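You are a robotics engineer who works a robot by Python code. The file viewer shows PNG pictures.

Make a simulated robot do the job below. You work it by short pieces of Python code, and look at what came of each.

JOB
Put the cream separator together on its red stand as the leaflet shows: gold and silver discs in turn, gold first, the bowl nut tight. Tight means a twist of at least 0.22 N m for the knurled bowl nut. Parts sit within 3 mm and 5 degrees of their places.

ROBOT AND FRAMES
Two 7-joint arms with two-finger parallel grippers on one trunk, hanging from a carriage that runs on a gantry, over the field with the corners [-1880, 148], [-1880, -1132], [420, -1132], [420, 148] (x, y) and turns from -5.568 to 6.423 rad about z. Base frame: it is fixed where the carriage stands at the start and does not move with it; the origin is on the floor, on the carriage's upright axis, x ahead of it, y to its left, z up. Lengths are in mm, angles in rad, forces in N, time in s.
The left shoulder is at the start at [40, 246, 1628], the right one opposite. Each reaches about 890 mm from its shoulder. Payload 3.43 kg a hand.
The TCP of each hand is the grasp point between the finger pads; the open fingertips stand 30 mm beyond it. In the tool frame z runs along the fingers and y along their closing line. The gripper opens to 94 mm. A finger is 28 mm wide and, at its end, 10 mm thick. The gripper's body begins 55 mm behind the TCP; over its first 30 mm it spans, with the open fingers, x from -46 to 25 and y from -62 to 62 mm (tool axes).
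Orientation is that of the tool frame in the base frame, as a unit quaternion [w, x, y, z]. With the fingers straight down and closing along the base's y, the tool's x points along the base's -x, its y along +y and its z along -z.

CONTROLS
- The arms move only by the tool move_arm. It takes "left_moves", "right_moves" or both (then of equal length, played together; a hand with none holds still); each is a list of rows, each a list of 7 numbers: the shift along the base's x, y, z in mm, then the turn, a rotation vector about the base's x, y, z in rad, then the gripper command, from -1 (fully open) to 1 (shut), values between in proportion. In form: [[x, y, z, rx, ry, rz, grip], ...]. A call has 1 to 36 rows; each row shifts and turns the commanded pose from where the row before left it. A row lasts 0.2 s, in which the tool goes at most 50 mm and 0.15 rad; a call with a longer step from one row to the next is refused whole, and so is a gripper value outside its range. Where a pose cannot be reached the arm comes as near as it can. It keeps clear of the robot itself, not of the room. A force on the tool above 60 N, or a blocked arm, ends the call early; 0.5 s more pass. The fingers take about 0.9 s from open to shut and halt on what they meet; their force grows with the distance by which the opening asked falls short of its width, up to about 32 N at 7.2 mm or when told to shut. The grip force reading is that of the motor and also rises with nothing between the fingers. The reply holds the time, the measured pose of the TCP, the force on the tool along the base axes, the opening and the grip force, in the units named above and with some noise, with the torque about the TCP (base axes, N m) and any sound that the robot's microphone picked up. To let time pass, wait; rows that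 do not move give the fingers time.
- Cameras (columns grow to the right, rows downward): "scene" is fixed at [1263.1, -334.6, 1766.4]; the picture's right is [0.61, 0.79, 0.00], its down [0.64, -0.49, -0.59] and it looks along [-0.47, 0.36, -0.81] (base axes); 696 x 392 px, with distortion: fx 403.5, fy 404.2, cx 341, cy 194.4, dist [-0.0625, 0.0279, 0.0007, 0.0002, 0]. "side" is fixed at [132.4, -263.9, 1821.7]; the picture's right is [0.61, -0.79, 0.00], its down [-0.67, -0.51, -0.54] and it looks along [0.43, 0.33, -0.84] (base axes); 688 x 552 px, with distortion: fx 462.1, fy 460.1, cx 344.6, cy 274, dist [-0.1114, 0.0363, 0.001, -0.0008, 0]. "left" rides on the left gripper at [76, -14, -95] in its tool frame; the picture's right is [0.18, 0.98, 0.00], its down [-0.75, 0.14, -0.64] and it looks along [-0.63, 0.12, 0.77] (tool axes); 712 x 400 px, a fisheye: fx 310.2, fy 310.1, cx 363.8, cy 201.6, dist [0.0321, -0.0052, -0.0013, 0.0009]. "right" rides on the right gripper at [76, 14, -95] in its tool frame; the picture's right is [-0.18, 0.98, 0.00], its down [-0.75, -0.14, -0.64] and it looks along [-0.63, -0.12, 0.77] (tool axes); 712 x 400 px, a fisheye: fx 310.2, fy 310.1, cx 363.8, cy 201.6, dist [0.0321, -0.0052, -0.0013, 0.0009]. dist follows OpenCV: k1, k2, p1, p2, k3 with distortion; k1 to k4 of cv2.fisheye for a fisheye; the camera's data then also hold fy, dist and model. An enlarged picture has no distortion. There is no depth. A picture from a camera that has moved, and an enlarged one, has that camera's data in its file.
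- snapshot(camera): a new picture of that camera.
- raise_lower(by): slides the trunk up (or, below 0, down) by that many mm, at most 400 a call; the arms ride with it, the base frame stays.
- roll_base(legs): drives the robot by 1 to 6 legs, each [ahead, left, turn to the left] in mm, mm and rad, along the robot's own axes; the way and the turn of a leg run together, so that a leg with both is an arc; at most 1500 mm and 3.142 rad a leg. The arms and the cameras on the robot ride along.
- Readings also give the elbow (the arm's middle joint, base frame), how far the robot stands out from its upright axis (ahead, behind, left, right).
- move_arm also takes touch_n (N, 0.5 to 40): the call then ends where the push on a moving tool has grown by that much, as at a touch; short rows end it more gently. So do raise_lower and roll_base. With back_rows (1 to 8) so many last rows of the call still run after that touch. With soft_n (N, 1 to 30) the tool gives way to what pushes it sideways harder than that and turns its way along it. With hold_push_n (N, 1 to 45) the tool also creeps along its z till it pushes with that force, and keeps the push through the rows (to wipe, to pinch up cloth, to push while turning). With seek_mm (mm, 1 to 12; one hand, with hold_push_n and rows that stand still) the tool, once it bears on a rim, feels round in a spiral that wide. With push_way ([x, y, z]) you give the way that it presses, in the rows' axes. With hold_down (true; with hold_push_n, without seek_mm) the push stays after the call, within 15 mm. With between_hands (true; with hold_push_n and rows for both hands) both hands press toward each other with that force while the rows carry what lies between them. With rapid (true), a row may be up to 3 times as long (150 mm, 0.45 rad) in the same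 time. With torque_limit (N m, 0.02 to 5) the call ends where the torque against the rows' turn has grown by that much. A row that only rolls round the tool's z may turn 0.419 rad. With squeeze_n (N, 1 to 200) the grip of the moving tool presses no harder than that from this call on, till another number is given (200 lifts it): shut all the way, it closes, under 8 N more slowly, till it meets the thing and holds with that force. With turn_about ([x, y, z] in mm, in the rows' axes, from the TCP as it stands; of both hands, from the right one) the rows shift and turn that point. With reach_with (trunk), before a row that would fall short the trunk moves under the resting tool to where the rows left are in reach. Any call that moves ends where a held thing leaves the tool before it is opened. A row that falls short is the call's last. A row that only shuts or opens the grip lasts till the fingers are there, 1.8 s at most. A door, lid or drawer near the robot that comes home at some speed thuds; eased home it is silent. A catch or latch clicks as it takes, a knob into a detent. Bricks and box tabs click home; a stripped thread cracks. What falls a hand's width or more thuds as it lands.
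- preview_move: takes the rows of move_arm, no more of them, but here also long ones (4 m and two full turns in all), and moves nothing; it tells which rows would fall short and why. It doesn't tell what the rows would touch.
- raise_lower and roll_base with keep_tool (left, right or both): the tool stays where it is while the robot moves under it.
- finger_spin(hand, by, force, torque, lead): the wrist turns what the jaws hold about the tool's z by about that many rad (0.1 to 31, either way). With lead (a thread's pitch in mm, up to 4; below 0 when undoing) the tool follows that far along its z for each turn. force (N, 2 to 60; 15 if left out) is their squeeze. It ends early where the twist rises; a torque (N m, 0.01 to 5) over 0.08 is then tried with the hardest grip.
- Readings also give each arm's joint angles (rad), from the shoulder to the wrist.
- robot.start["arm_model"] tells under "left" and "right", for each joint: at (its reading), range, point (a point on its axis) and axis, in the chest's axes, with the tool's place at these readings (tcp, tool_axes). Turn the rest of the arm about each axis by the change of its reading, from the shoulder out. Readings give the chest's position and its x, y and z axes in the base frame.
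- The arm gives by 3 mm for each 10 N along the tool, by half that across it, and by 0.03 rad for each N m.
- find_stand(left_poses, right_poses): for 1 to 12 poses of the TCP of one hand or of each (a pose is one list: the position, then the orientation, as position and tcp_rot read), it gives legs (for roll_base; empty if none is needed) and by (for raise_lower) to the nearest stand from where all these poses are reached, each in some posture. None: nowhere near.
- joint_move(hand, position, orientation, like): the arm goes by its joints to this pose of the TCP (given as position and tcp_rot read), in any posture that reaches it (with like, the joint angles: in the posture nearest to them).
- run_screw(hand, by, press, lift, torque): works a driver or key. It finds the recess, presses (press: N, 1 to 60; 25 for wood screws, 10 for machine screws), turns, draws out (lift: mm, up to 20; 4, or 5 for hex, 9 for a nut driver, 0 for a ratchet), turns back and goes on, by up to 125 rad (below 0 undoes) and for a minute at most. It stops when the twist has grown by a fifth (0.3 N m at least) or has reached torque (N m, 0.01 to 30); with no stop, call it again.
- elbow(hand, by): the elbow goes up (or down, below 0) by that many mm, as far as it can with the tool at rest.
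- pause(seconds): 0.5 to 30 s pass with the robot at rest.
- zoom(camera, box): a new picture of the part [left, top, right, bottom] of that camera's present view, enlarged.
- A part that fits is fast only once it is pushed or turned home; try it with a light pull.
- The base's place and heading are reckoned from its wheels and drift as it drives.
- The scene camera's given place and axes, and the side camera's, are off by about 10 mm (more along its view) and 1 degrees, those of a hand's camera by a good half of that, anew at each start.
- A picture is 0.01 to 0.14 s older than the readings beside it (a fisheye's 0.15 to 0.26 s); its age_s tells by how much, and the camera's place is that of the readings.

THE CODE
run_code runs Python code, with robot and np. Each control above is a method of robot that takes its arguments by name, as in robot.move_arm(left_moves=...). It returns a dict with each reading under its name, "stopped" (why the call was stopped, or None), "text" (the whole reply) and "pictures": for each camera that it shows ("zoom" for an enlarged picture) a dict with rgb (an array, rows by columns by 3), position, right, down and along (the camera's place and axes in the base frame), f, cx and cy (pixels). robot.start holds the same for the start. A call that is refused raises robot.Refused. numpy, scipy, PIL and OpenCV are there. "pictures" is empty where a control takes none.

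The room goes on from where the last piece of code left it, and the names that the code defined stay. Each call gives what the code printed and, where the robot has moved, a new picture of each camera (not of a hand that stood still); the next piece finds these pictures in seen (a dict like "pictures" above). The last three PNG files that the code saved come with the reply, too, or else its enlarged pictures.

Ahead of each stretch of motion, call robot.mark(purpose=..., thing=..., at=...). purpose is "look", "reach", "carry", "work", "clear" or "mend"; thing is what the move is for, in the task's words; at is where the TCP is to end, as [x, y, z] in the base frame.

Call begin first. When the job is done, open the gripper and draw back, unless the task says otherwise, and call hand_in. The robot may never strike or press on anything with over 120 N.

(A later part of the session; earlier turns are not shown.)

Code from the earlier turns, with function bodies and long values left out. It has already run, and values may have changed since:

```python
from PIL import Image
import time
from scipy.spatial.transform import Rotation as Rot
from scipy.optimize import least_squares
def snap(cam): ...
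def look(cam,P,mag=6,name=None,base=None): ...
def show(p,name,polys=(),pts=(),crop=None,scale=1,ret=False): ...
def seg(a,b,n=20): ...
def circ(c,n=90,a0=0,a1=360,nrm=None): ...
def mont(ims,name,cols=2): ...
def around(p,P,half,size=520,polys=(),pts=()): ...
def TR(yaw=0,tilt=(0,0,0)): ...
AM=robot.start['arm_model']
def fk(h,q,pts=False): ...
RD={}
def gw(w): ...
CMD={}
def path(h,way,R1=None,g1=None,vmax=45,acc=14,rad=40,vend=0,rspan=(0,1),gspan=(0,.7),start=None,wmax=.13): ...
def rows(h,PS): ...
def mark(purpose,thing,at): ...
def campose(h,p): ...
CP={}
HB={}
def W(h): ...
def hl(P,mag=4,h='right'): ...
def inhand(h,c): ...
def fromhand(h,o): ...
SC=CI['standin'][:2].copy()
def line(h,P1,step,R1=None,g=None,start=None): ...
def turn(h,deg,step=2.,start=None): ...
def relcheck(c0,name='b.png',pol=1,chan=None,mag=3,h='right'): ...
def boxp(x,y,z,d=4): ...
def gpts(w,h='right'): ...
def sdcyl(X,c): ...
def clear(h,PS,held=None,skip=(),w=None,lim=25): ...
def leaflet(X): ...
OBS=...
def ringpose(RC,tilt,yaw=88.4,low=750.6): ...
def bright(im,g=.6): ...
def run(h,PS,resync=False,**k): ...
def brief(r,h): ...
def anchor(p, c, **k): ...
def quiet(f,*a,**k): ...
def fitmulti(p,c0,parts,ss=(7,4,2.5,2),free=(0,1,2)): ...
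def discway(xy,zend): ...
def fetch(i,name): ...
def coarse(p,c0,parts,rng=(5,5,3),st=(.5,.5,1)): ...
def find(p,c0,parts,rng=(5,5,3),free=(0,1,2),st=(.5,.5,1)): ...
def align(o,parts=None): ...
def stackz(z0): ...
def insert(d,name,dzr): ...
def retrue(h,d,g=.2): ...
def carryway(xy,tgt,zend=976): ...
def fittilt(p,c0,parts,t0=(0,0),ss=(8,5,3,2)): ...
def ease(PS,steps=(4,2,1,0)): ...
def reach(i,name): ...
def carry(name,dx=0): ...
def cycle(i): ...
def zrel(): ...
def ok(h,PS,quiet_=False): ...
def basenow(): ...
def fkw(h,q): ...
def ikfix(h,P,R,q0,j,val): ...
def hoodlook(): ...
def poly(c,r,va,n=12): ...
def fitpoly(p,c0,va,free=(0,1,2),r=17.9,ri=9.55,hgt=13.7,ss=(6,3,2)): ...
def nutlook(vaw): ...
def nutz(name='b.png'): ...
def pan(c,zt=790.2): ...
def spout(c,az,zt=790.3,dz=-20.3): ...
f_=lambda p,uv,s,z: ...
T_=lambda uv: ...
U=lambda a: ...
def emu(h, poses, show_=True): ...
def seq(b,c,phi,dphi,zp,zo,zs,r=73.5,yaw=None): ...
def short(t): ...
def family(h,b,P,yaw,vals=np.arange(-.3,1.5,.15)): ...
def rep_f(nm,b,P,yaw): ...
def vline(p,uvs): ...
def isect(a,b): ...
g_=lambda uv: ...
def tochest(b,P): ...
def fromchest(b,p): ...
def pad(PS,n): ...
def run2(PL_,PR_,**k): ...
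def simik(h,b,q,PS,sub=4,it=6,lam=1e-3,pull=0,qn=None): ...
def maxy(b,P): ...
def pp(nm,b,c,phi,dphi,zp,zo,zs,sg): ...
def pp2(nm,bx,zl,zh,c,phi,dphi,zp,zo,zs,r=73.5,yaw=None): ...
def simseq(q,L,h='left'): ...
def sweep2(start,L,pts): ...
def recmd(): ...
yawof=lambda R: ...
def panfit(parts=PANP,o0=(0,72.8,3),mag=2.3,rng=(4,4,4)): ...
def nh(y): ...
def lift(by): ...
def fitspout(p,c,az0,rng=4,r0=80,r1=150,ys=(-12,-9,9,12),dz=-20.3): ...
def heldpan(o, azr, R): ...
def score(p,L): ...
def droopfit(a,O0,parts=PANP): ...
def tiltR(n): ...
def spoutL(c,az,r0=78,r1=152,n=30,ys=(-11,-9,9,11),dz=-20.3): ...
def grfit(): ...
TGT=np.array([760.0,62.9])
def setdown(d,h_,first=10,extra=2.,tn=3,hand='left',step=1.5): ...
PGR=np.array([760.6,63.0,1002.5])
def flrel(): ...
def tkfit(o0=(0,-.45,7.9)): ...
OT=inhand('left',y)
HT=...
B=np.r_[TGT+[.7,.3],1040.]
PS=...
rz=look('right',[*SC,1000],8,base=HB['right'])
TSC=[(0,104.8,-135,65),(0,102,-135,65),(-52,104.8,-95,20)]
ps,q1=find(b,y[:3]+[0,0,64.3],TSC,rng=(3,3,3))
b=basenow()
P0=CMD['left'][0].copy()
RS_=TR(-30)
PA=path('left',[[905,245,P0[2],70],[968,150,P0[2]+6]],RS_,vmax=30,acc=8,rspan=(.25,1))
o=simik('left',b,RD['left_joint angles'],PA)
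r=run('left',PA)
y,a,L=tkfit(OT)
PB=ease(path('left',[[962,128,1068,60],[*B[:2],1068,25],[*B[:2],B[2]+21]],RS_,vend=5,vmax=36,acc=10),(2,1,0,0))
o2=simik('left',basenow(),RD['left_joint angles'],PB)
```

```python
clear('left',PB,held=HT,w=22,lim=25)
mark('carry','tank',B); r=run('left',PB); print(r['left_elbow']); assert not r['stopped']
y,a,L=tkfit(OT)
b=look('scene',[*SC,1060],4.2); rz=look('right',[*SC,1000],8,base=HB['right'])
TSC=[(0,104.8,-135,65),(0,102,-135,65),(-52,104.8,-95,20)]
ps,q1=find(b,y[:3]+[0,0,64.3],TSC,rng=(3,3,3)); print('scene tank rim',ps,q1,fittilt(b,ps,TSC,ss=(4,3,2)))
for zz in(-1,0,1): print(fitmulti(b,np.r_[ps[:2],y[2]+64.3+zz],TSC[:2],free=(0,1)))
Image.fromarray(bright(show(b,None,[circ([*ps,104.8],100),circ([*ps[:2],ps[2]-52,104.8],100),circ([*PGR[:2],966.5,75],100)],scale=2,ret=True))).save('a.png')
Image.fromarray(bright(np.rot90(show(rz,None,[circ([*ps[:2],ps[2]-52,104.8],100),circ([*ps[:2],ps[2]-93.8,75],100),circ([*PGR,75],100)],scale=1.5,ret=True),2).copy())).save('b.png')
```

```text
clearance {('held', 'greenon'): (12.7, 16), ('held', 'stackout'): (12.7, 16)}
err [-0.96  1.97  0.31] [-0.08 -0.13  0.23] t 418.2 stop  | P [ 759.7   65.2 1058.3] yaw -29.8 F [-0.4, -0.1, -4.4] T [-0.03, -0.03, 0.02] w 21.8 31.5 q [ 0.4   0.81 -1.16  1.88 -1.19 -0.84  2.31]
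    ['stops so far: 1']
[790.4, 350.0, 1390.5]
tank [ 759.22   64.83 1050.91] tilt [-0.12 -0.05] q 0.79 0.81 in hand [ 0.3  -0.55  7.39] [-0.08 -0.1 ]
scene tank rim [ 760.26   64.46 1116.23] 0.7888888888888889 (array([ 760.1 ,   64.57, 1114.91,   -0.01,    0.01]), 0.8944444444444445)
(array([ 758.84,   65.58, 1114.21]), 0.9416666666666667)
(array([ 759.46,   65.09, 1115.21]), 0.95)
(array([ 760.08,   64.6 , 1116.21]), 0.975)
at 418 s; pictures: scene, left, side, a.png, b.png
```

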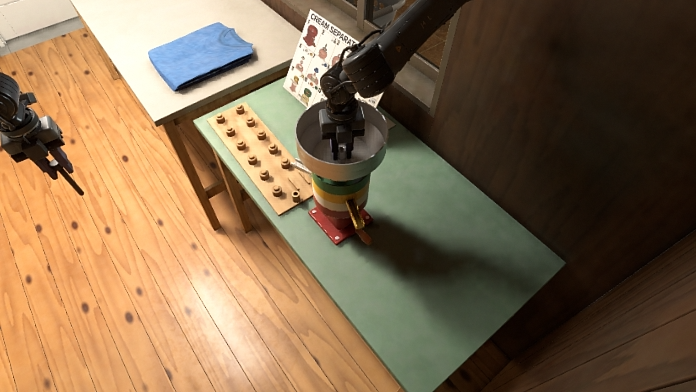

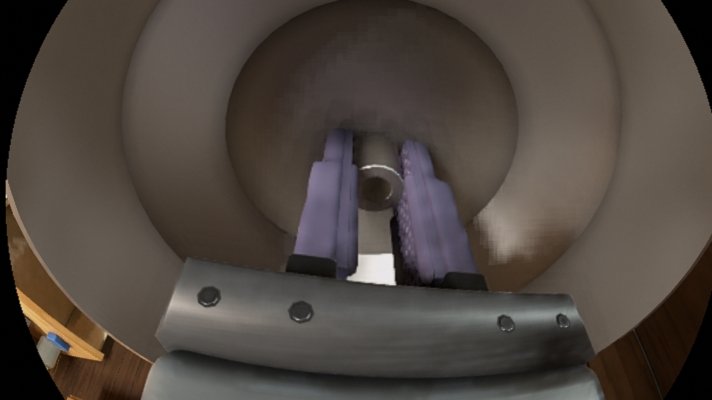

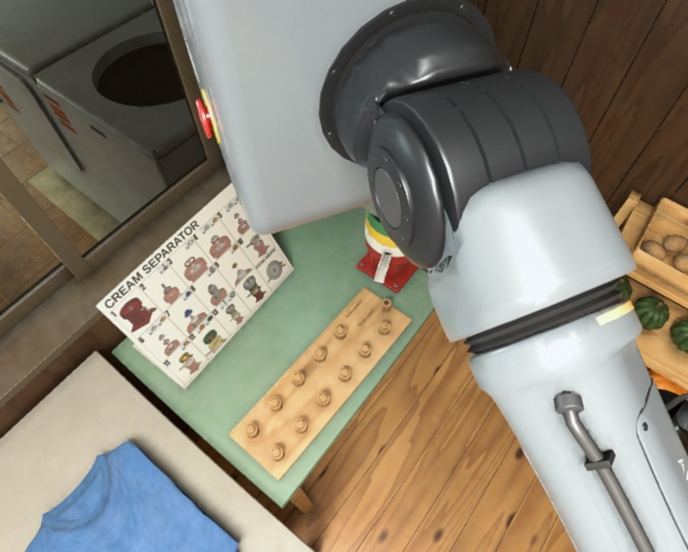

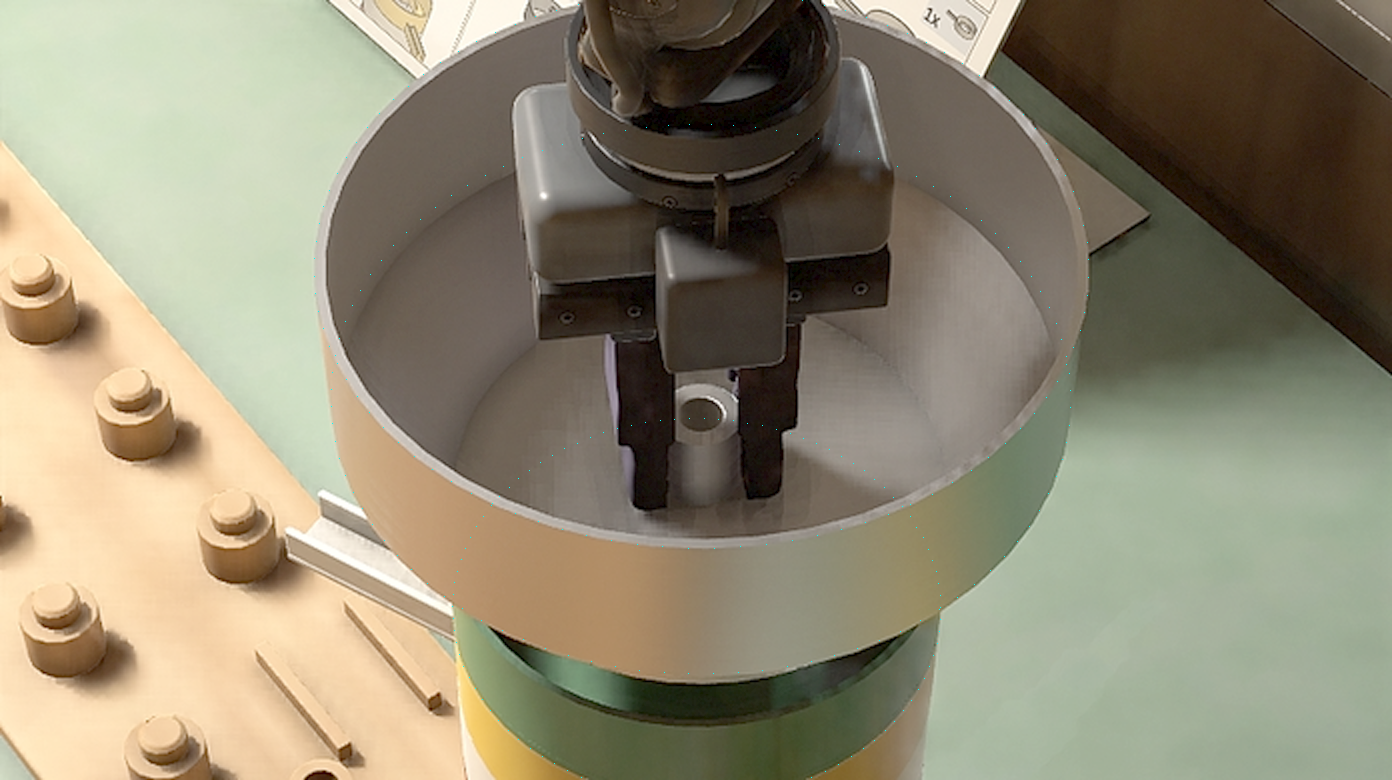

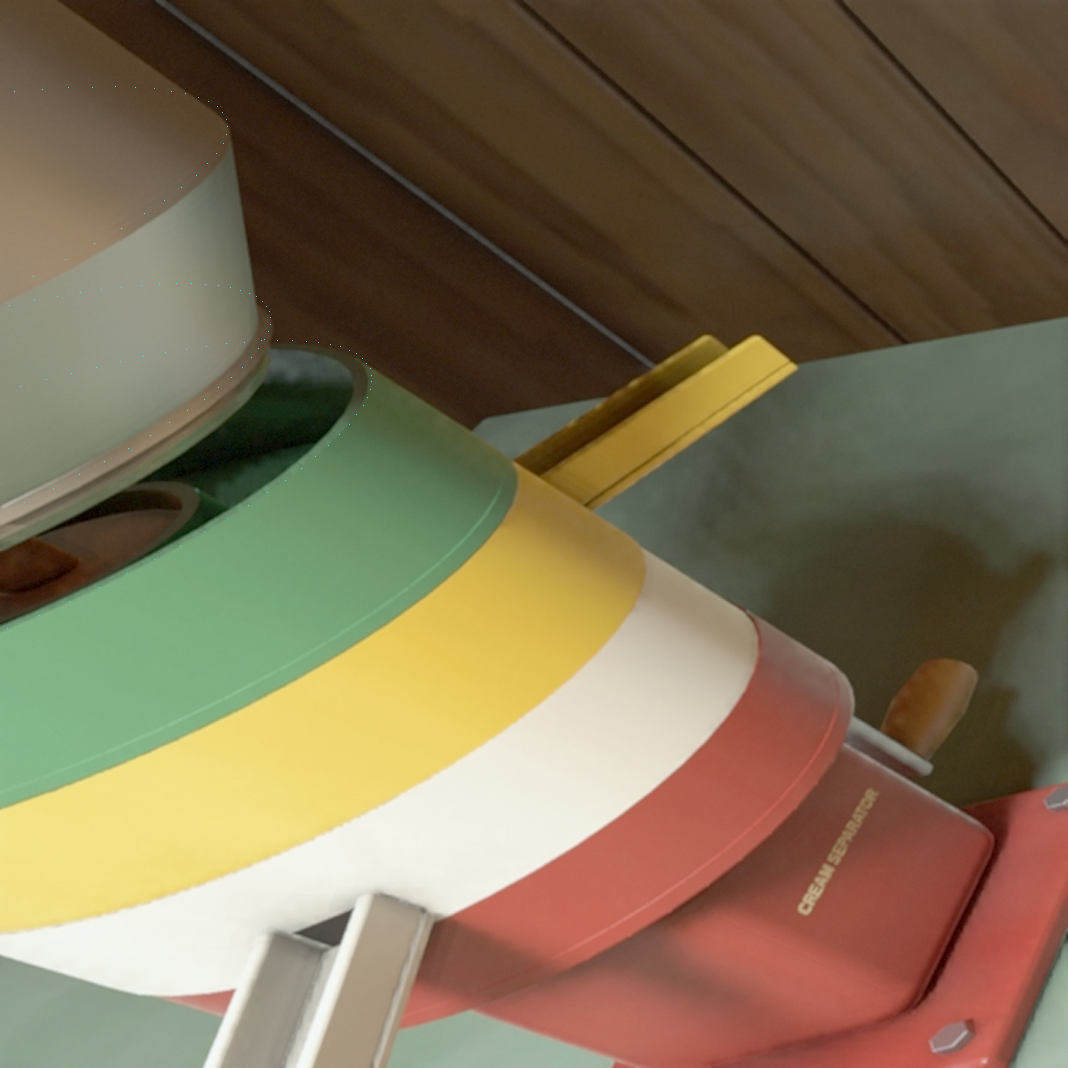

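```python
r=setdown([.4,1.2],19.8,first=11,tn=4); print(r['left_elbow'])
y,a,L=tkfit(OT)
b=look('scene',[*SC,1045],4.2); rz=look('right',[*SC,1000],8,base=HB['right'])
ps,q1=find(b,np.r_[TGT,1096.5],TSC[:2],rng=(3,3,3)); print('scene tank rim',ps,q1,fittilt(b,ps,TSC,ss=(4,3,2)))
Image.fromarray(bright(np.rot90(show(rz,None,[],scale=1.5,ret=True),2).copy())).save('b.png')
Image.fromarray(bright(show(b,None,[],scale=1.5,ret=True))).save('a.png')
```

```text
err [-0.17  0.17  2.69] [ 0.02 -0.08  0.18] t 420.9 stop stopped in row 11 (left hand): the force on the tool changed by as much as was asked; the commanded pose now l | P [ 760.1   62.2 1038.9] yaw -29.8 F [-0.3, -0.2, -3.9] T [-0.06, 0.01, 0.02] w 21.8 32.4 q [ 0.38  0.79 -1.18  1.82 -1.11 -0.85  2.24]
    ['stops so far: 1']
went down 19.4 of 19.8
[786.5, 345.4, 1385.1]
tank [ 759.65   61.84 1031.44] tilt [ 0.1 -0.2] q 0.8 0.81 in hand [ 0.26 -0.53  7.45] [-0.24 -0.08]
scene tank rim [ 759.84   63.58 1097.14] 0.9583333333333334 (array([ 760.26,   63.19, 1096.47,   -0.01,    0.01]), 0.9)
at 421 s; pictures: scene, left, side, b.png, a.png
```

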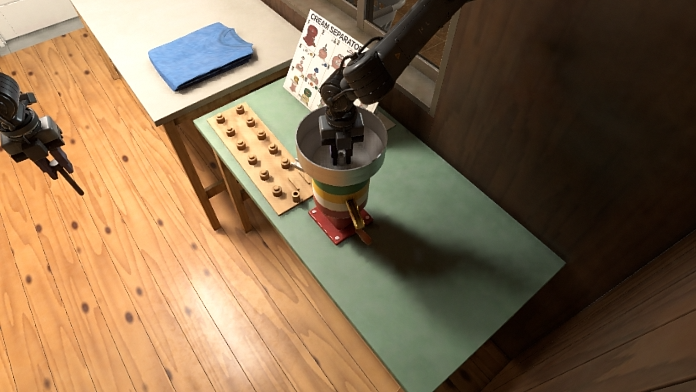

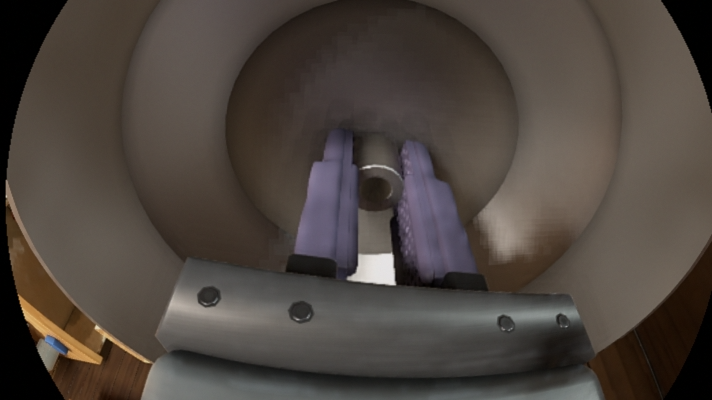

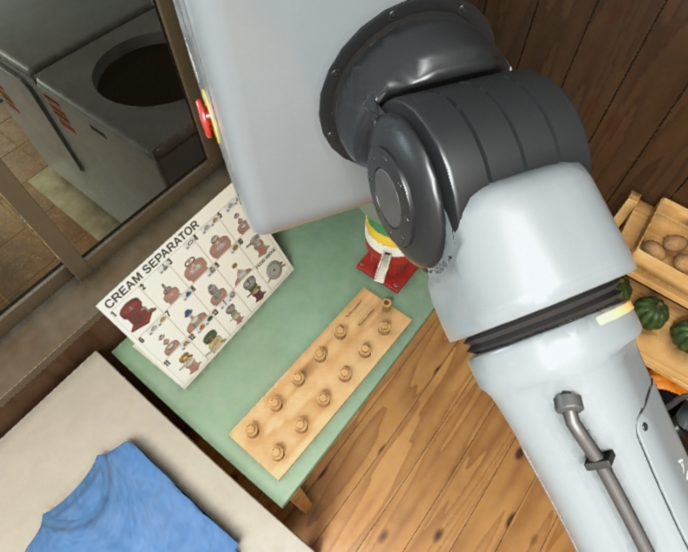

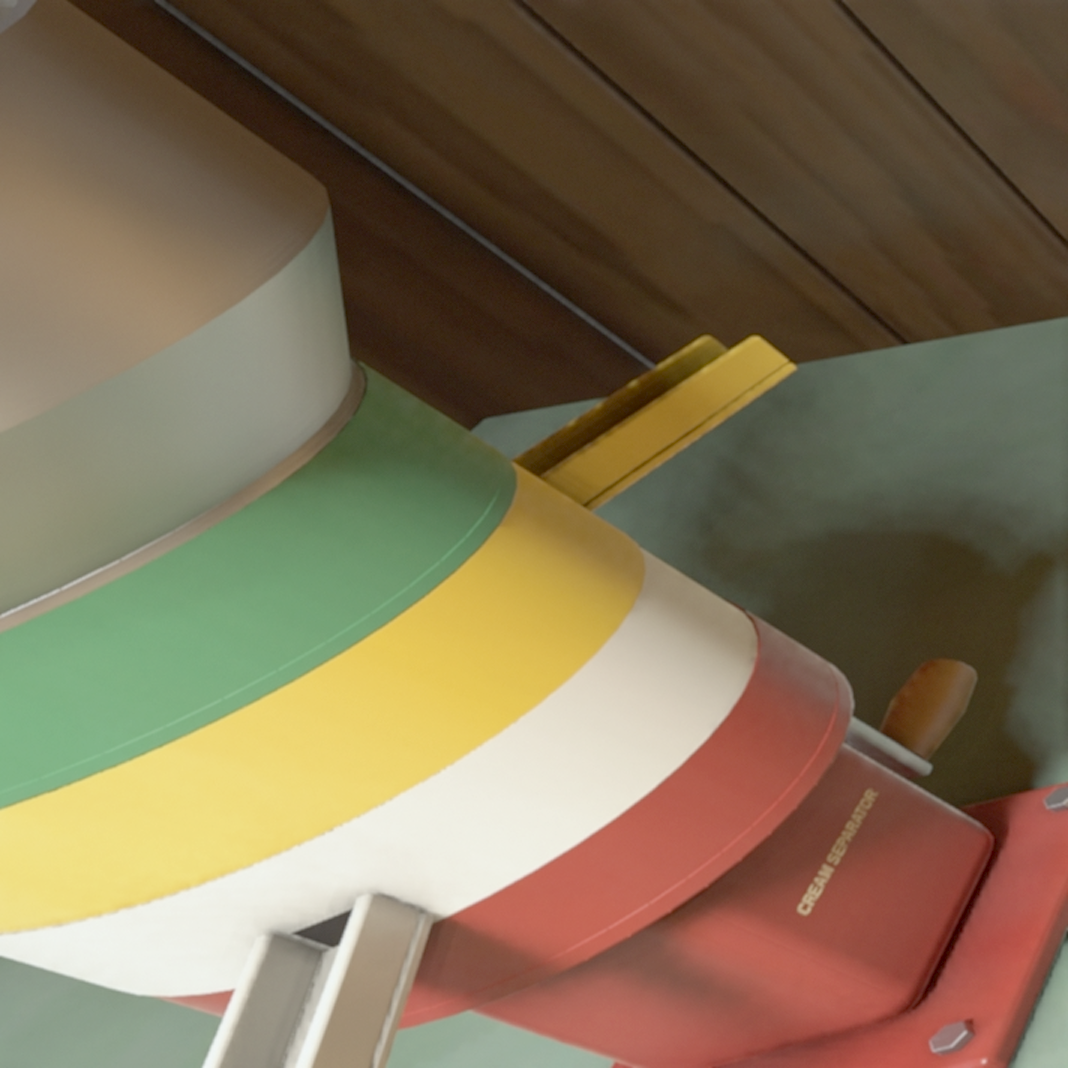

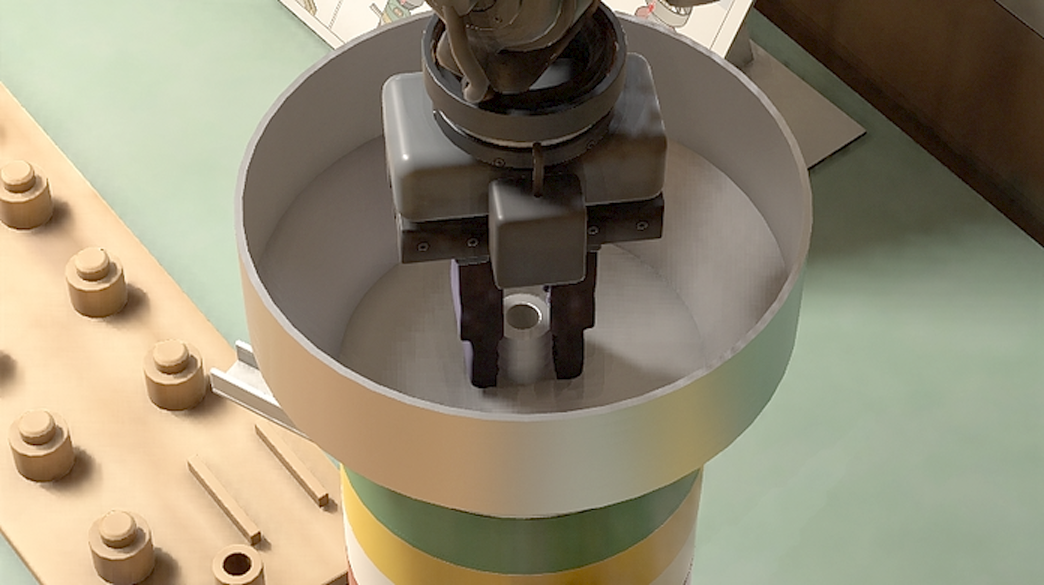

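```python
HB['right']=snap('right'); CP['right']=campose('right',HB['right']); Pw,Rw=W('right'); print(Pw,CMD['right'][0],(Rw*CMD['right'][1].inv()).as_rotvec()*57.3)
pr=hl(fromhand('right',[0,0,75]),6); psn=look('scene',fromhand('right',[0,0,70]),6)
def rodL(t0,t1,r_,n=40):
    A,B_=fromhand('right',t0),fromhand('right',t1); nn=(A-B_)/np.linalg.norm(A-B_); return [circ([*B_,r_],n,nrm=nn),circ([*A,r_],n,nrm=nn),seg(A,B_,20)]
L=rodL([0,.45,14],[0,.45,118],6)
mont([bright(show(pr,None,L,scale=1.35,ret=True)),bright(around(psn,fromhand('right',[0,0,70]),55,961,L))],'a.png')
```

```text
[ 446.78 -484.86 1102.54] [ 446.4 -486.3 1102.5] [ 0.62 -0.53 -0.34]
crop scene (211, 59, 485, 333) 3.51
at 421 s; pictures: a.png
```

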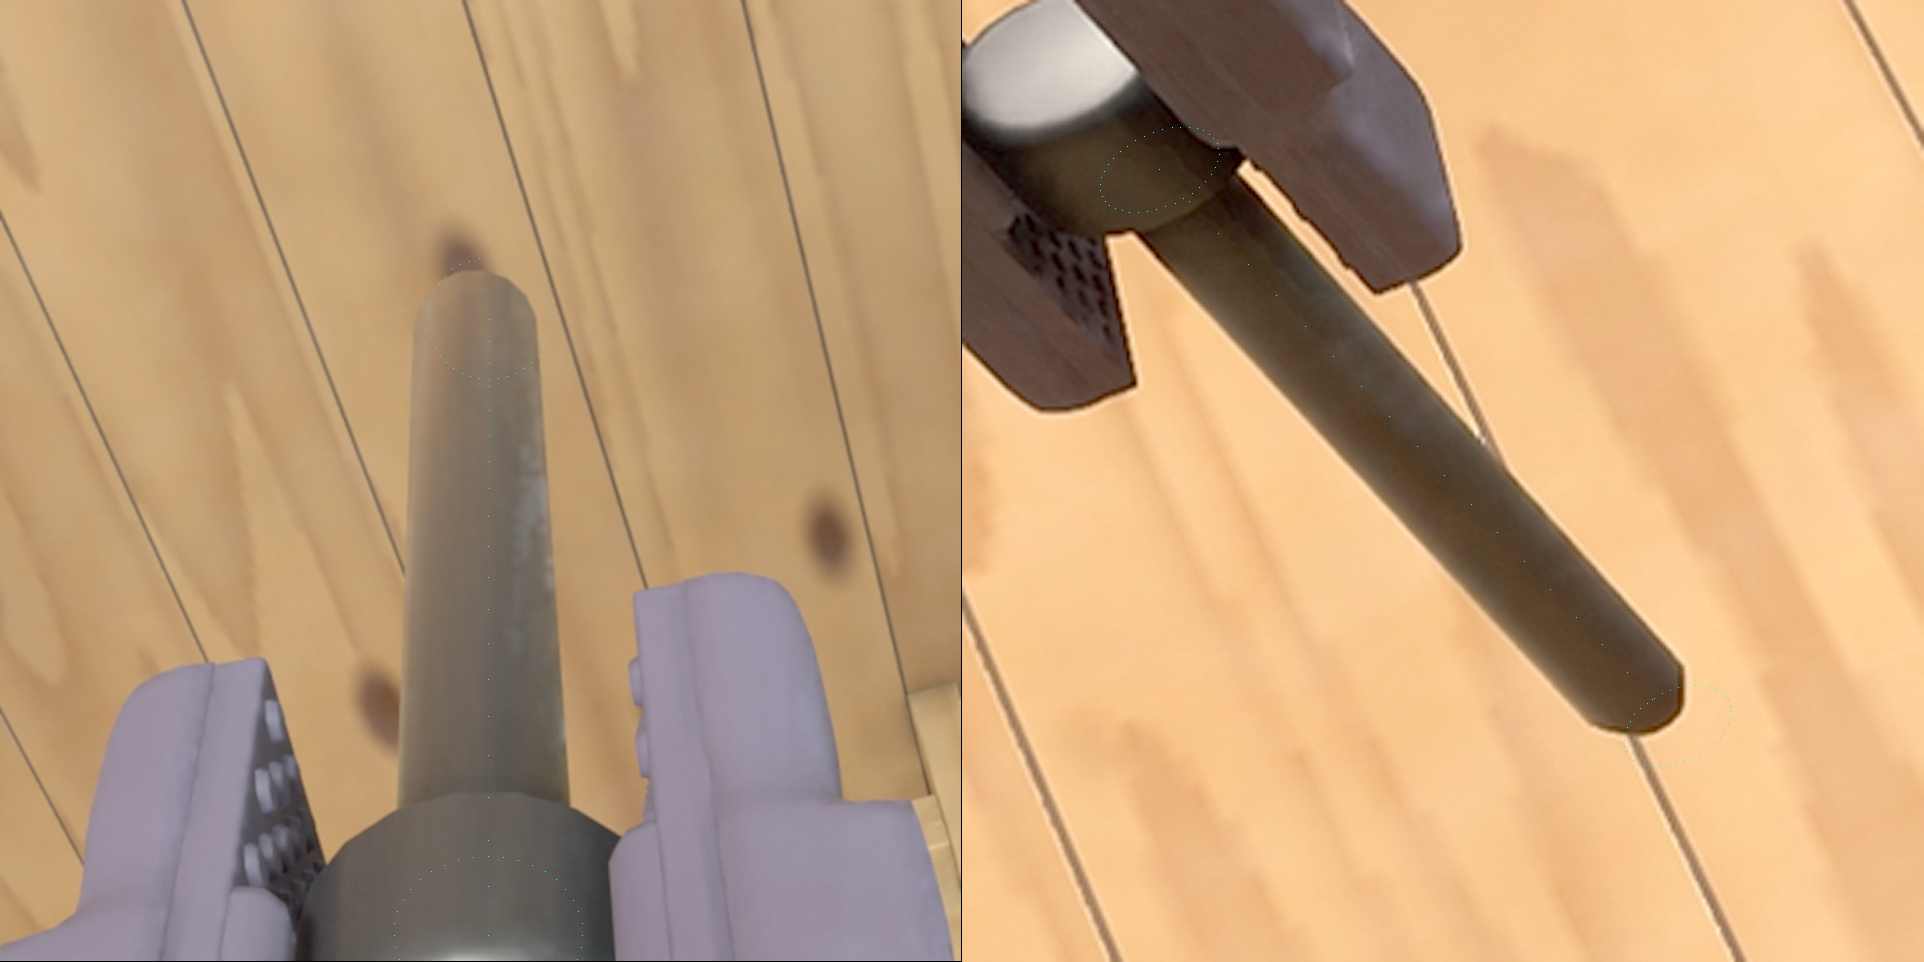

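```python
P,R,g=CMD['left']
mark('clear','tank',[990,60,1140]); r=run('left',[[P,R,gw(42)]])
PT=np.array([760.2,63.3,1096.6]); OBS['tankon']=(*PT[:2],1044,1097.3,105,102); OBS['nozon']=(*PT[:2],1005,1031.5,12); OBS['tankfl']=(*PT[:2],1000,1006,75)
b=basenow()
PL_=path('left',[[*P[:2],1075,20],[P[0]+12,P[1]-8,1146,38],[990,60,1140]],TR(-38),rspan=(.3,1),vmax=40)
o=simik('left',b,RD['left_joint angles'],PL_)
for p,x in zip(PL_,o): print(p[0].round(),'el',x[1].round(),x[0].round(2),'maxy %.0f err %.0f'%(maxy(b,p[0])[0],x[2]))
clear('left',PL_,lim=25); print(ok('left',PL_))
RPL=TR(32); TIP=np.array([1.6,-.9,117.])
BP=np.r_[PT[:2]-RPL.apply([0,0,0])[:2],1031.2+117+8]
PR_=ease(path('right',[[640,-170,1232,150],[*BP[:2],1232,35],[*BP[:2],BP[2]+7]],RPL,vend=7,rspan=(0,.75)),(4,2,1,0))
o=simik('right',b,RD['right_joint angles'],PR_)
for p,x in list(zip(PR_,o))[::2]: print(p[0].round(),'el',x[1].round(),x[0].round(2),'err %.0f'%x[2])
HP=np.vstack([circ([0,0,z_,6.5],12) for z_ in range(20,121,10)]); clear('right',PR_,held=HP,w=23,lim=25); print(len(PL_),len(PR_))
```

```text
err [0.55 2.11 1.64] [-0.09 -0.19  0.26] t 421.6 stop  | P [ 760.8   64.1 1040. ] yaw -29.7 F [0.6, 0.1, -0.4] T [-0.02, 0.0, 0.0] w 41.9 0.1 q [ 0.38  0.8  -1.18  1.82 -1.11 -0.84  2.23]
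    ['stops so far: 1']
[ 760.   62. 1046.] el [ 789.  347. 1387.] [ 0.39  0.79 -1.17  1.84 -1.15 -0.85  2.27] maxy 397 err 0
[ 761.   62. 1066.] el [ 794.  348. 1392.] [ 0.41  0.81 -1.15  1.9  -1.24 -0.84  2.36] maxy 402 err 0
[ 764.   59. 1098.] el [ 803.  345. 1399.] [ 0.45  0.81 -1.13  1.98 -1.39 -0.82  2.5 ] maxy 407 err 0
[ 772.   56. 1127.] el [ 821.  338. 1415.] [ 0.55  0.83 -1.16  2.04 -1.46 -0.75  2.62] maxy 409 err 4
[ 789.   55. 1142.] el [ 839.  335. 1435.] [ 0.66  0.86 -1.23  2.05 -1.46 -0.68  2.64] maxy 408 err 2
[ 819.   55. 1145.] el [ 844.  338. 1444.] [ 0.69  0.88 -1.21  2.   -1.45 -0.63  2.54] maxy 405 err 0
[ 856.   56. 1144.] el [ 848.  339. 1451.] [ 0.72  0.89 -1.18  1.9  -1.42 -0.58  2.4 ] maxy 400 err 0
[ 893.   57. 1143.] el [ 853.  336. 1457.] [ 0.75  0.89 -1.17  1.8  -1.4  -0.53  2.26] maxy 393 err 0
[ 930.   58. 1142.] el [ 859.  329. 1462.] [ 0.79  0.88 -1.16  1.68 -1.38 -0.49  2.13] maxy 384 err 0
[ 962.   59. 1141.] el [ 864.  321. 1465.] [ 0.82  0.86 -1.15  1.56 -1.37 -0.46  2.02] maxy 374 err 0
[ 982.   60. 1140.] el [ 868.  314. 1467.] [ 0.85  0.84 -1.15  1.49 -1.36 -0.44  1.95] maxy 367 err 0
[ 990.   60. 1140.] el [ 869.  311. 1468.] [ 0.86  0.83 -1.16  1.45 -1.36 -0.44  1.92] maxy 364 err 0
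clearance {('fingers', 'greenring'): (22.0, 0), ('fingers', 'floatknob'): (19.8, 0), ('fingers', 'stackout'): (8.0, 0), ('fingers', 'nozon'): (7.9, 0), ('fingers', 'tankfl'): (5.0, 0), ('fingers', 'tankon'): (15.4, 7)}
True
[ 451. -480. 1105.] el [ 190. -493. 1496.] [ 0.02  1.24 -0.63  1.89 -1.08 -0.5   1.45] err 0
[ 478. -435. 1124.] el [ 207. -489. 1472.] [ 0.09  1.16 -0.65  2.   -1.24 -0.6   1.58] err 0
[ 521. -365. 1152.] el [ 265. -490. 1441.] [ 0.36  1.01 -0.87  2.12 -1.46 -0.67  1.85] err 6
[ 563. -295. 1181.] el [ 380. -511. 1475.] [ 0.92  0.85 -1.48  2.19 -1.46 -0.58  2.16] err 5
[ 606. -224. 1206.] el [ 494. -483. 1507.] [ 1.2   0.55 -1.73  2.18 -1.46 -0.46  2.35] err 1
[ 648. -150. 1224.] el [ 576. -422. 1526.] [ 1.3   0.26 -1.77  2.07 -1.46 -0.36  2.41] err 0
[ 689.  -74. 1232.] el [ 626. -349. 1535.] [ 1.33 -0.01 -1.76  1.87 -1.46 -0.29  2.38] err 0
[ 729.    3. 1232.] el [ 653. -268. 1538.] [ 1.32 -0.26 -1.76  1.59 -1.45 -0.24  2.32] err 0
[ 756.   55. 1224.] el [ 657. -220. 1533.] [ 1.29 -0.4  -1.77  1.33 -1.43 -0.22  2.24] err 20
[ 760.   63. 1176.] el [ 641. -210. 1486.] [ 1.12 -0.4  -1.76  1.16 -1.42 -0.38  2.1 ] err 34
[ 760.   63. 1159.] el [ 628. -203. 1461.] [ 1.02 -0.4  -1.7   1.1  -1.44 -0.49  2.01] err 30
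[ 760.   63. 1156.] el [ 622. -199. 1450.] [ 0.97 -0.4  -1.65  1.07 -1.46 -0.56  1.97] err 26
clearance {('held', 'tankon'): (14.7, 13), ('held', 'nozon'): (4.7, 22)}
12 24
at 422 s; pictures: scene, left, side
```

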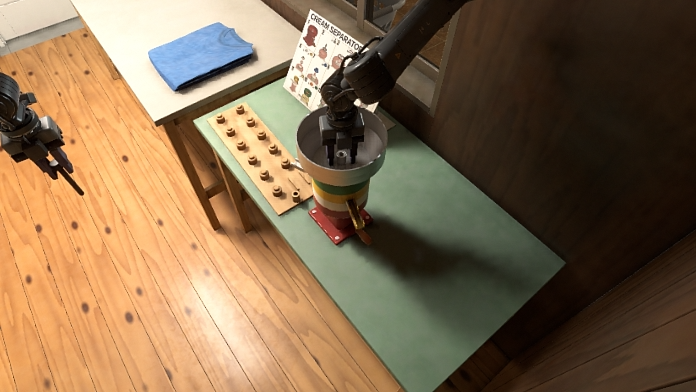

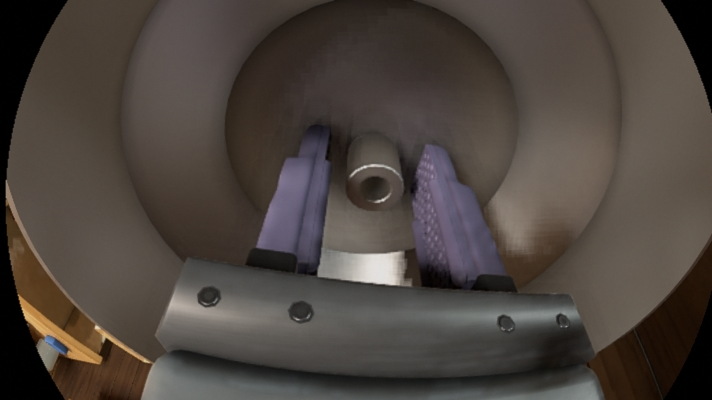

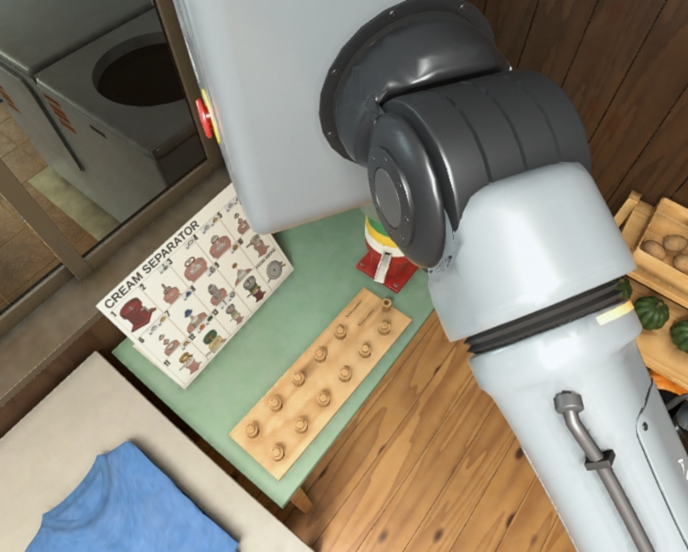

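```python
def allpost(h,b,P,yaw,n=40,seed=0):
    rng_=np.random.default_rng(seed); Rb=Rot.from_euler('z',b[2],degrees=True); o=np.array([b[0],b[1],b[3]]); Pc=Rb.inv().apply(np.array(P,float)-o); Rc=(Rb.inv()*TR(yaw)).as_matrix()
    lo_,hi_=np.array(AM[h]['range']).T; out=[]
    def res(q): p,Rt=fk(h,q); return np.r_[(Pc-p)/100,Rot.from_matrix(Rc@Rt.T).as_rotvec()*3]
    for i in range(n):
        s=least_squares(res,rng_.uniform(lo_+.05,hi_-.05)*.7+.3*np.array(AM[h]['at']),bounds=(lo_+.005,hi_-.005),max_nfev=40)
        if s.cost<1e-5: q=s.x; out.append((round(float(np.minimum(q-lo_,hi_-q).min()),2),(Rb.apply(fk(h,q,True)[2][3][0])+o).round(),q.round(2)))
    return sorted(out,key=lambda t:t[1][2])
t0=time.time()
for bb in(b,(b[0],b[1],-15,b[3])):
  for z_ in(1228,1125):
    print(np.round(bb),z_); o=allpost('right',bb,[*SC,z_],32,n=24)
    for x in o[::2]: print('  ',x)
print(time.time()-t0)
```

```text
[ 421.   23.  -31. 1622.] 1228
   (0.05, array([ 463., -122., 1322.]), array([ 0.18, -0.36, -1.06,  1.53, -0.03, -1.93,  0.02]))
   (0.06, array([ 471., -132., 1322.]), array([ 0.23, -0.34, -1.13,  1.52,  0.19, -1.93, -0.12]))
   (0.06, array([ 484., -143., 1326.]), array([ 0.29, -0.33, -1.22,  1.51,  0.46, -1.94, -0.3 ]))
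   (0.04, array([ 494., -148., 1331.]), array([ 0.33, -0.33, -1.29,  1.48,  0.65, -1.96, -0.41]))
[ 421.   23.  -31. 1622.] 1125
   (0.08, array([ 453., -130., 1315.]), array([ 0.17, -0.32, -1.11,  1.3 ,  0.16, -1.66, -0.12]))
   (0.09, array([ 453., -131., 1315.]), array([ 0.17, -0.32, -1.07,  1.3 , -0.03, -1.66,  0.03]))
   (0.04, array([ 462., -118., 1322.]), array([ 0.19, -0.36, -1.21,  1.23,  0.69, -1.65, -0.55]))
   (0.02, array([ 478., -126., 1328.]), array([ 0.22, -0.38, -0.89,  1.19, -0.89, -1.64,  0.74]))
[ 421.   23.  -15. 1622.] 1228
   (0.03, array([ 488., -148., 1303.]), array([ 0.15, -0.22, -0.9 ,  1.71, -0.04, -1.98,  0.13]))
   (0.03, array([ 497., -158., 1304.]), array([ 0.19, -0.2 , -0.96,  1.71,  0.12, -1.98,  0.04]))
   (0.02, array([ 511., -171., 1306.]), array([ 0.25, -0.17, -1.05,  1.7 ,  0.34, -1.99, -0.08]))
   (0.01, array([ 473., -119., 1308.]), array([ 0.08, -0.31, -0.75,  1.69, -0.42, -2.  ,  0.35]))
   (0.01, array([ 472., -116., 1309.]), array([ 0.07, -0.32, -0.74,  1.69, -0.46, -2.  ,  0.38]))
   (0.01, array([ 523., -179., 1310.]), array([ 0.3 , -0.15, -1.11,  1.69,  0.5 , -2.  , -0.17]))
   (0.05, array([ 727., -215., 1542.]), array([ 1.34, -0.19, -1.76,  1.53, -1.42, -0.22,  2.48]))
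[ 421.   23.  -15. 1622.] 1125
   (0.24, array([ 479., -164., 1298.]), array([ 0.14, -0.16, -0.97,  1.49,  0.18, -1.71, -0.02]))
   (0.21, array([ 475., -155., 1298.]), array([ 0.11, -0.2 , -0.83,  1.48, -0.35, -1.71,  0.37]))
   (0.09, array([ 497., -128., 1312.]), array([ 0.15, -0.31, -0.62,  1.34, -1.15, -1.75,  0.99]))
   (0.04, array([ 676., -208., 1430.]), array([ 0.95, -0.17, -1.61,  1.25, -1.43, -0.6 ,  2.14]))
33.01524019241333
at 422 s; pictures: none, as the robot has not moved
```

```python
P=CMD['left'][0]
PL_=path('left',[[*P[:2],1082,16],[P[0]+26,P[1]-26,1146,34],[1005,60,1138]],TR(-40),rspan=(.25,1),vmax=40)
o=simik('left',b,RD['left_joint angles'],PL_); print([round(x[1][1]) for x in o],[round(maxy(b,p[0])[0]) for p in PL_])
clear('left',PL_,lim=25); assert ok('left',PL_) and max(maxy(b,p[0])[0] for p in PL_)<406
r=run('left',PL_); print(r['left_elbow'])
bs=look('scene',[*SC,1060],4.2); TS2=[(0,104.8,0,360),(0,102,0,360)]
pt,q1=find(bs,PT,TS2,rng=(3,3,3)); print('tank rim',pt,q1,fittilt(bs,pt,TS2,ss=(4,3,2)))
bn_=look('scene',[*SC,1030],6); nz,q2=find(bn_,np.r_[PT[:2],1031.2],[(0,11.8,0,360),(0,6.5,0,360)],rng=(3,3,0),free=(0,1)); print('nozzle',nz,q2)
Image.fromarray(bright(show(bs,None,[circ([*pt,104.8],100),circ([*nz,11.8],30)],scale=2,ret=True))).save('a.png')
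```

```text
[347, 348, 341, 326, 320, 323, 327, 326, 321, 313, 307, 304] [397, 402, 404, 398, 393, 391, 388, 383, 375, 367, 360, 357]
clearance {('fingers', 'greenring'): (22.1, 0), ('fingers', 'floatknob'): (19.9, 0), ('fingers', 'stackout'): (8.1, 0), ('fingers', 'nozon'): (7.9, 0), ('fingers', 'tankfl'): (5.1, 0), ('fingers', 'tankon'): (15.0, 7)}
err [-0.62  1.63  0.33] [-0.01 -0.19  0.06] t 424.5 stop  | P [1004.4   61.6 1138.3] yaw -39.9 F [-0.3, 0.4, -0.3] T [0.01, 0.01, 0.01] w 41.9 0.0 q [ 1.03  0.85 -1.42  1.42 -1.25 -0.31  1.91]
    ['stops so far: 1']
[884.7, 302.3, 1496.3]
tank rim [ 760.36   63.92 1097.53] 0.95 (array([ 760.22,   64.05, 1097.32,    0.  ,    0.  ]), 0.95)
nozzle [ 760.1    64.03 1031.2 ] 0.9666666666666667
at 424 s; pictures: scene, left, side, a.png
```

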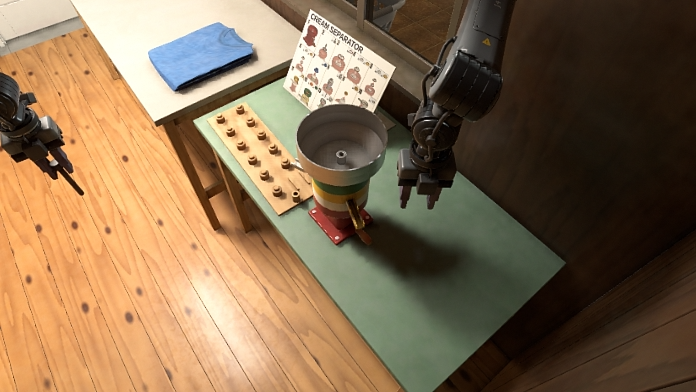

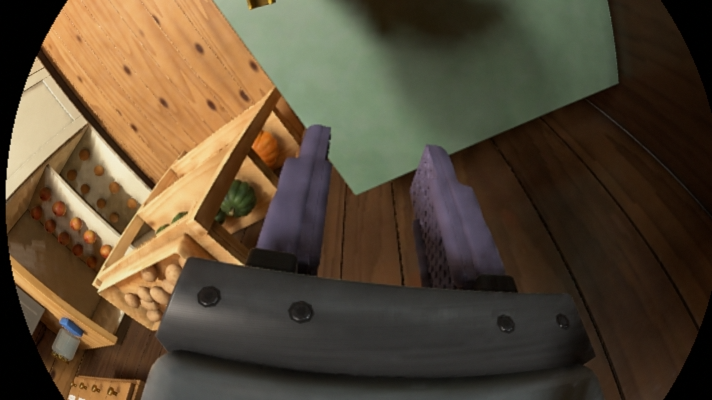

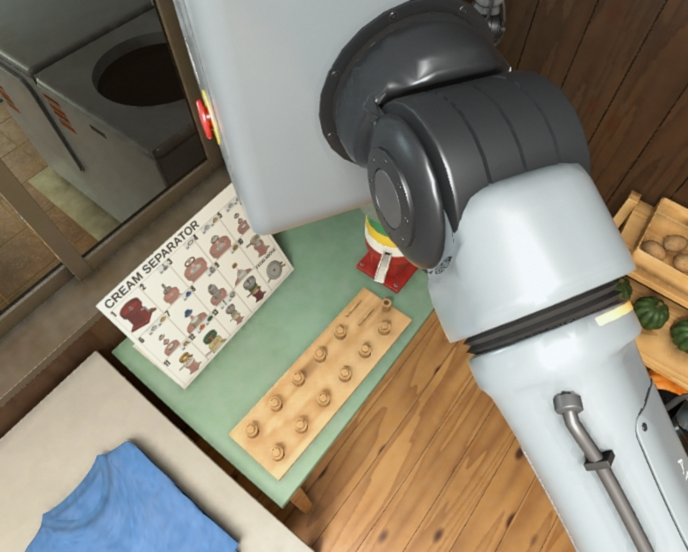

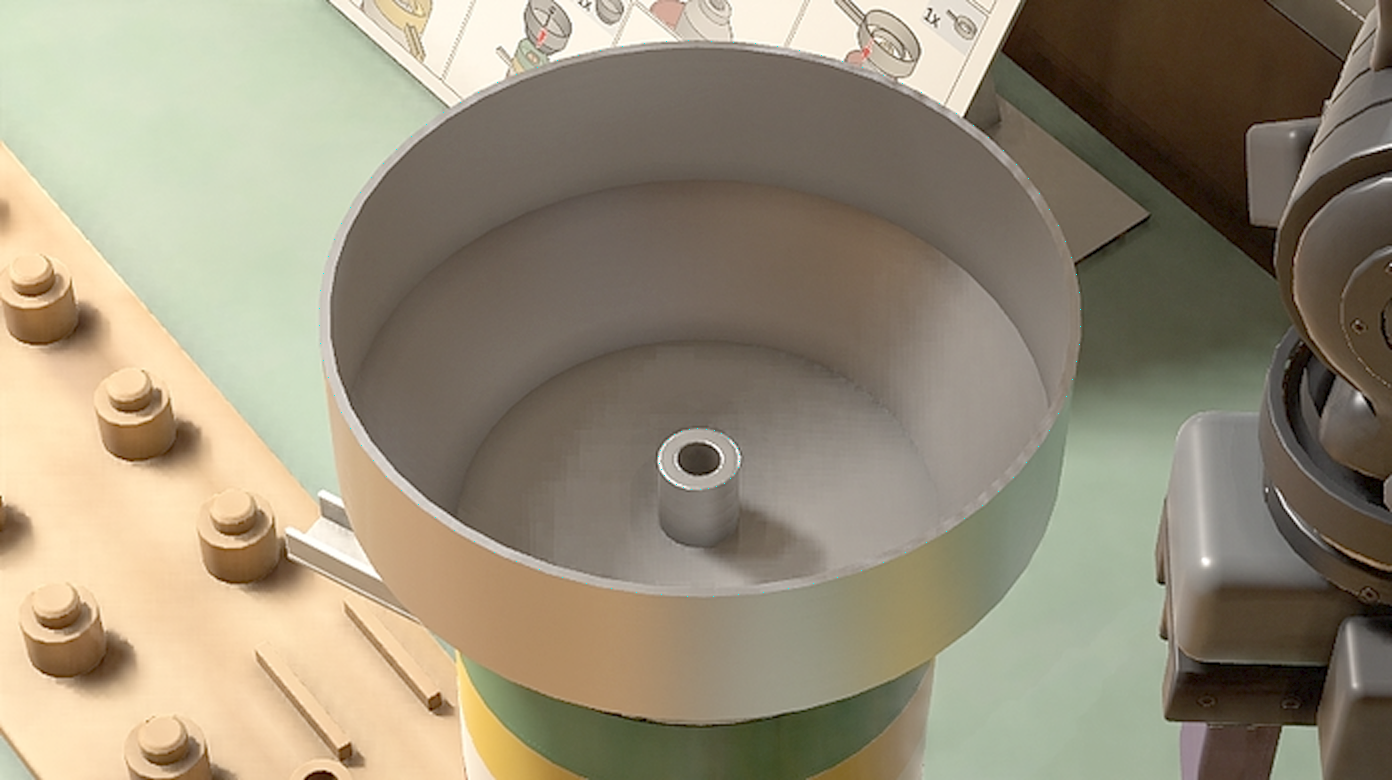

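```python
NZ_=np.array([760.15,64.0,1031.4]); BP=np.r_[NZ_[:2],1031.4+117+7]
def plugway(yaw,tilt):
    PS=ease(path('right',[[640,-150,1228,150],[*BP[:2],1228,45],[*BP[:2],BP[2]+7]],TR(yaw),vend=7,rspan=(0,.7)),(4,2,1,0))
    if tilt:
        out=[]; n=len(PS); d=np.array([np.linalg.norm(p[0]-BP) for p in PS])
        for p,dd in zip(PS,d):
            s=np.clip((dd-25)/140,0,1)*np.clip((d[0]+5-dd)/250,0,1); s=s*s*(3-2*s)
            out.append([p[0],Rot.from_rotvec(np.radians(-tilt*s)*np.r_[U(32+90),0])*p[1],p[2]])
        PS=out
    return PS
for yaw,tilt in[(32,0),(5,0),(60,0),(32,15)]:
    PS=plugway(yaw,tilt); full=PS+line('right',BP-[0,0,33],11,start=PS[-1])+line('right',BP+[0,0,20],25,start=[BP-[0,0,33],PS[-1][1],1.])
    print(yaw,tilt,len(full),robot.preview_move(right_moves=rows('right',full))['text'][:260])
```

```text
32 0 29 right hand would fall short: row 17, 26 (row 17: joint 2, 5 at its end (1 is at the shoulder); short by 12.0 mm and 0.0 rad; the last pose is in reach with the trunk moved by -300.0 mm; with reach_with the robot looks for a place from which the rows are in rea
5 0 29 right hand would fall short: row 17, 26 (row 17: joint 2, 5 at its end (1 is at the shoulder); short by 11.0 mm and 0.0 rad; the last pose is in reach with the trunk moved by -300.0 mm; with reach_with the robot looks for a place from which the rows are in rea
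60 0 29 right hand would fall short: row 17, 26 (row 17: joint 2, 5 at its end (1 is at the shoulder); short by 13.0 mm and 0.0 rad; the last pose is in reach with the trunk moved by -300.0 mm; with reach_with the robot looks for a place from which the rows are in rea
32 15 29 right hand would fall short: row 18 (row 18: joint 2, 5 at its end (1 is at the shoulder); short by 27.0 mm and 0.017 rad; the last pose is in reach with the trunk moved by -300.0 mm; with reach_with the robot looks for a place from which the rows are in reach
at 424 s; pictures: scene, side
```

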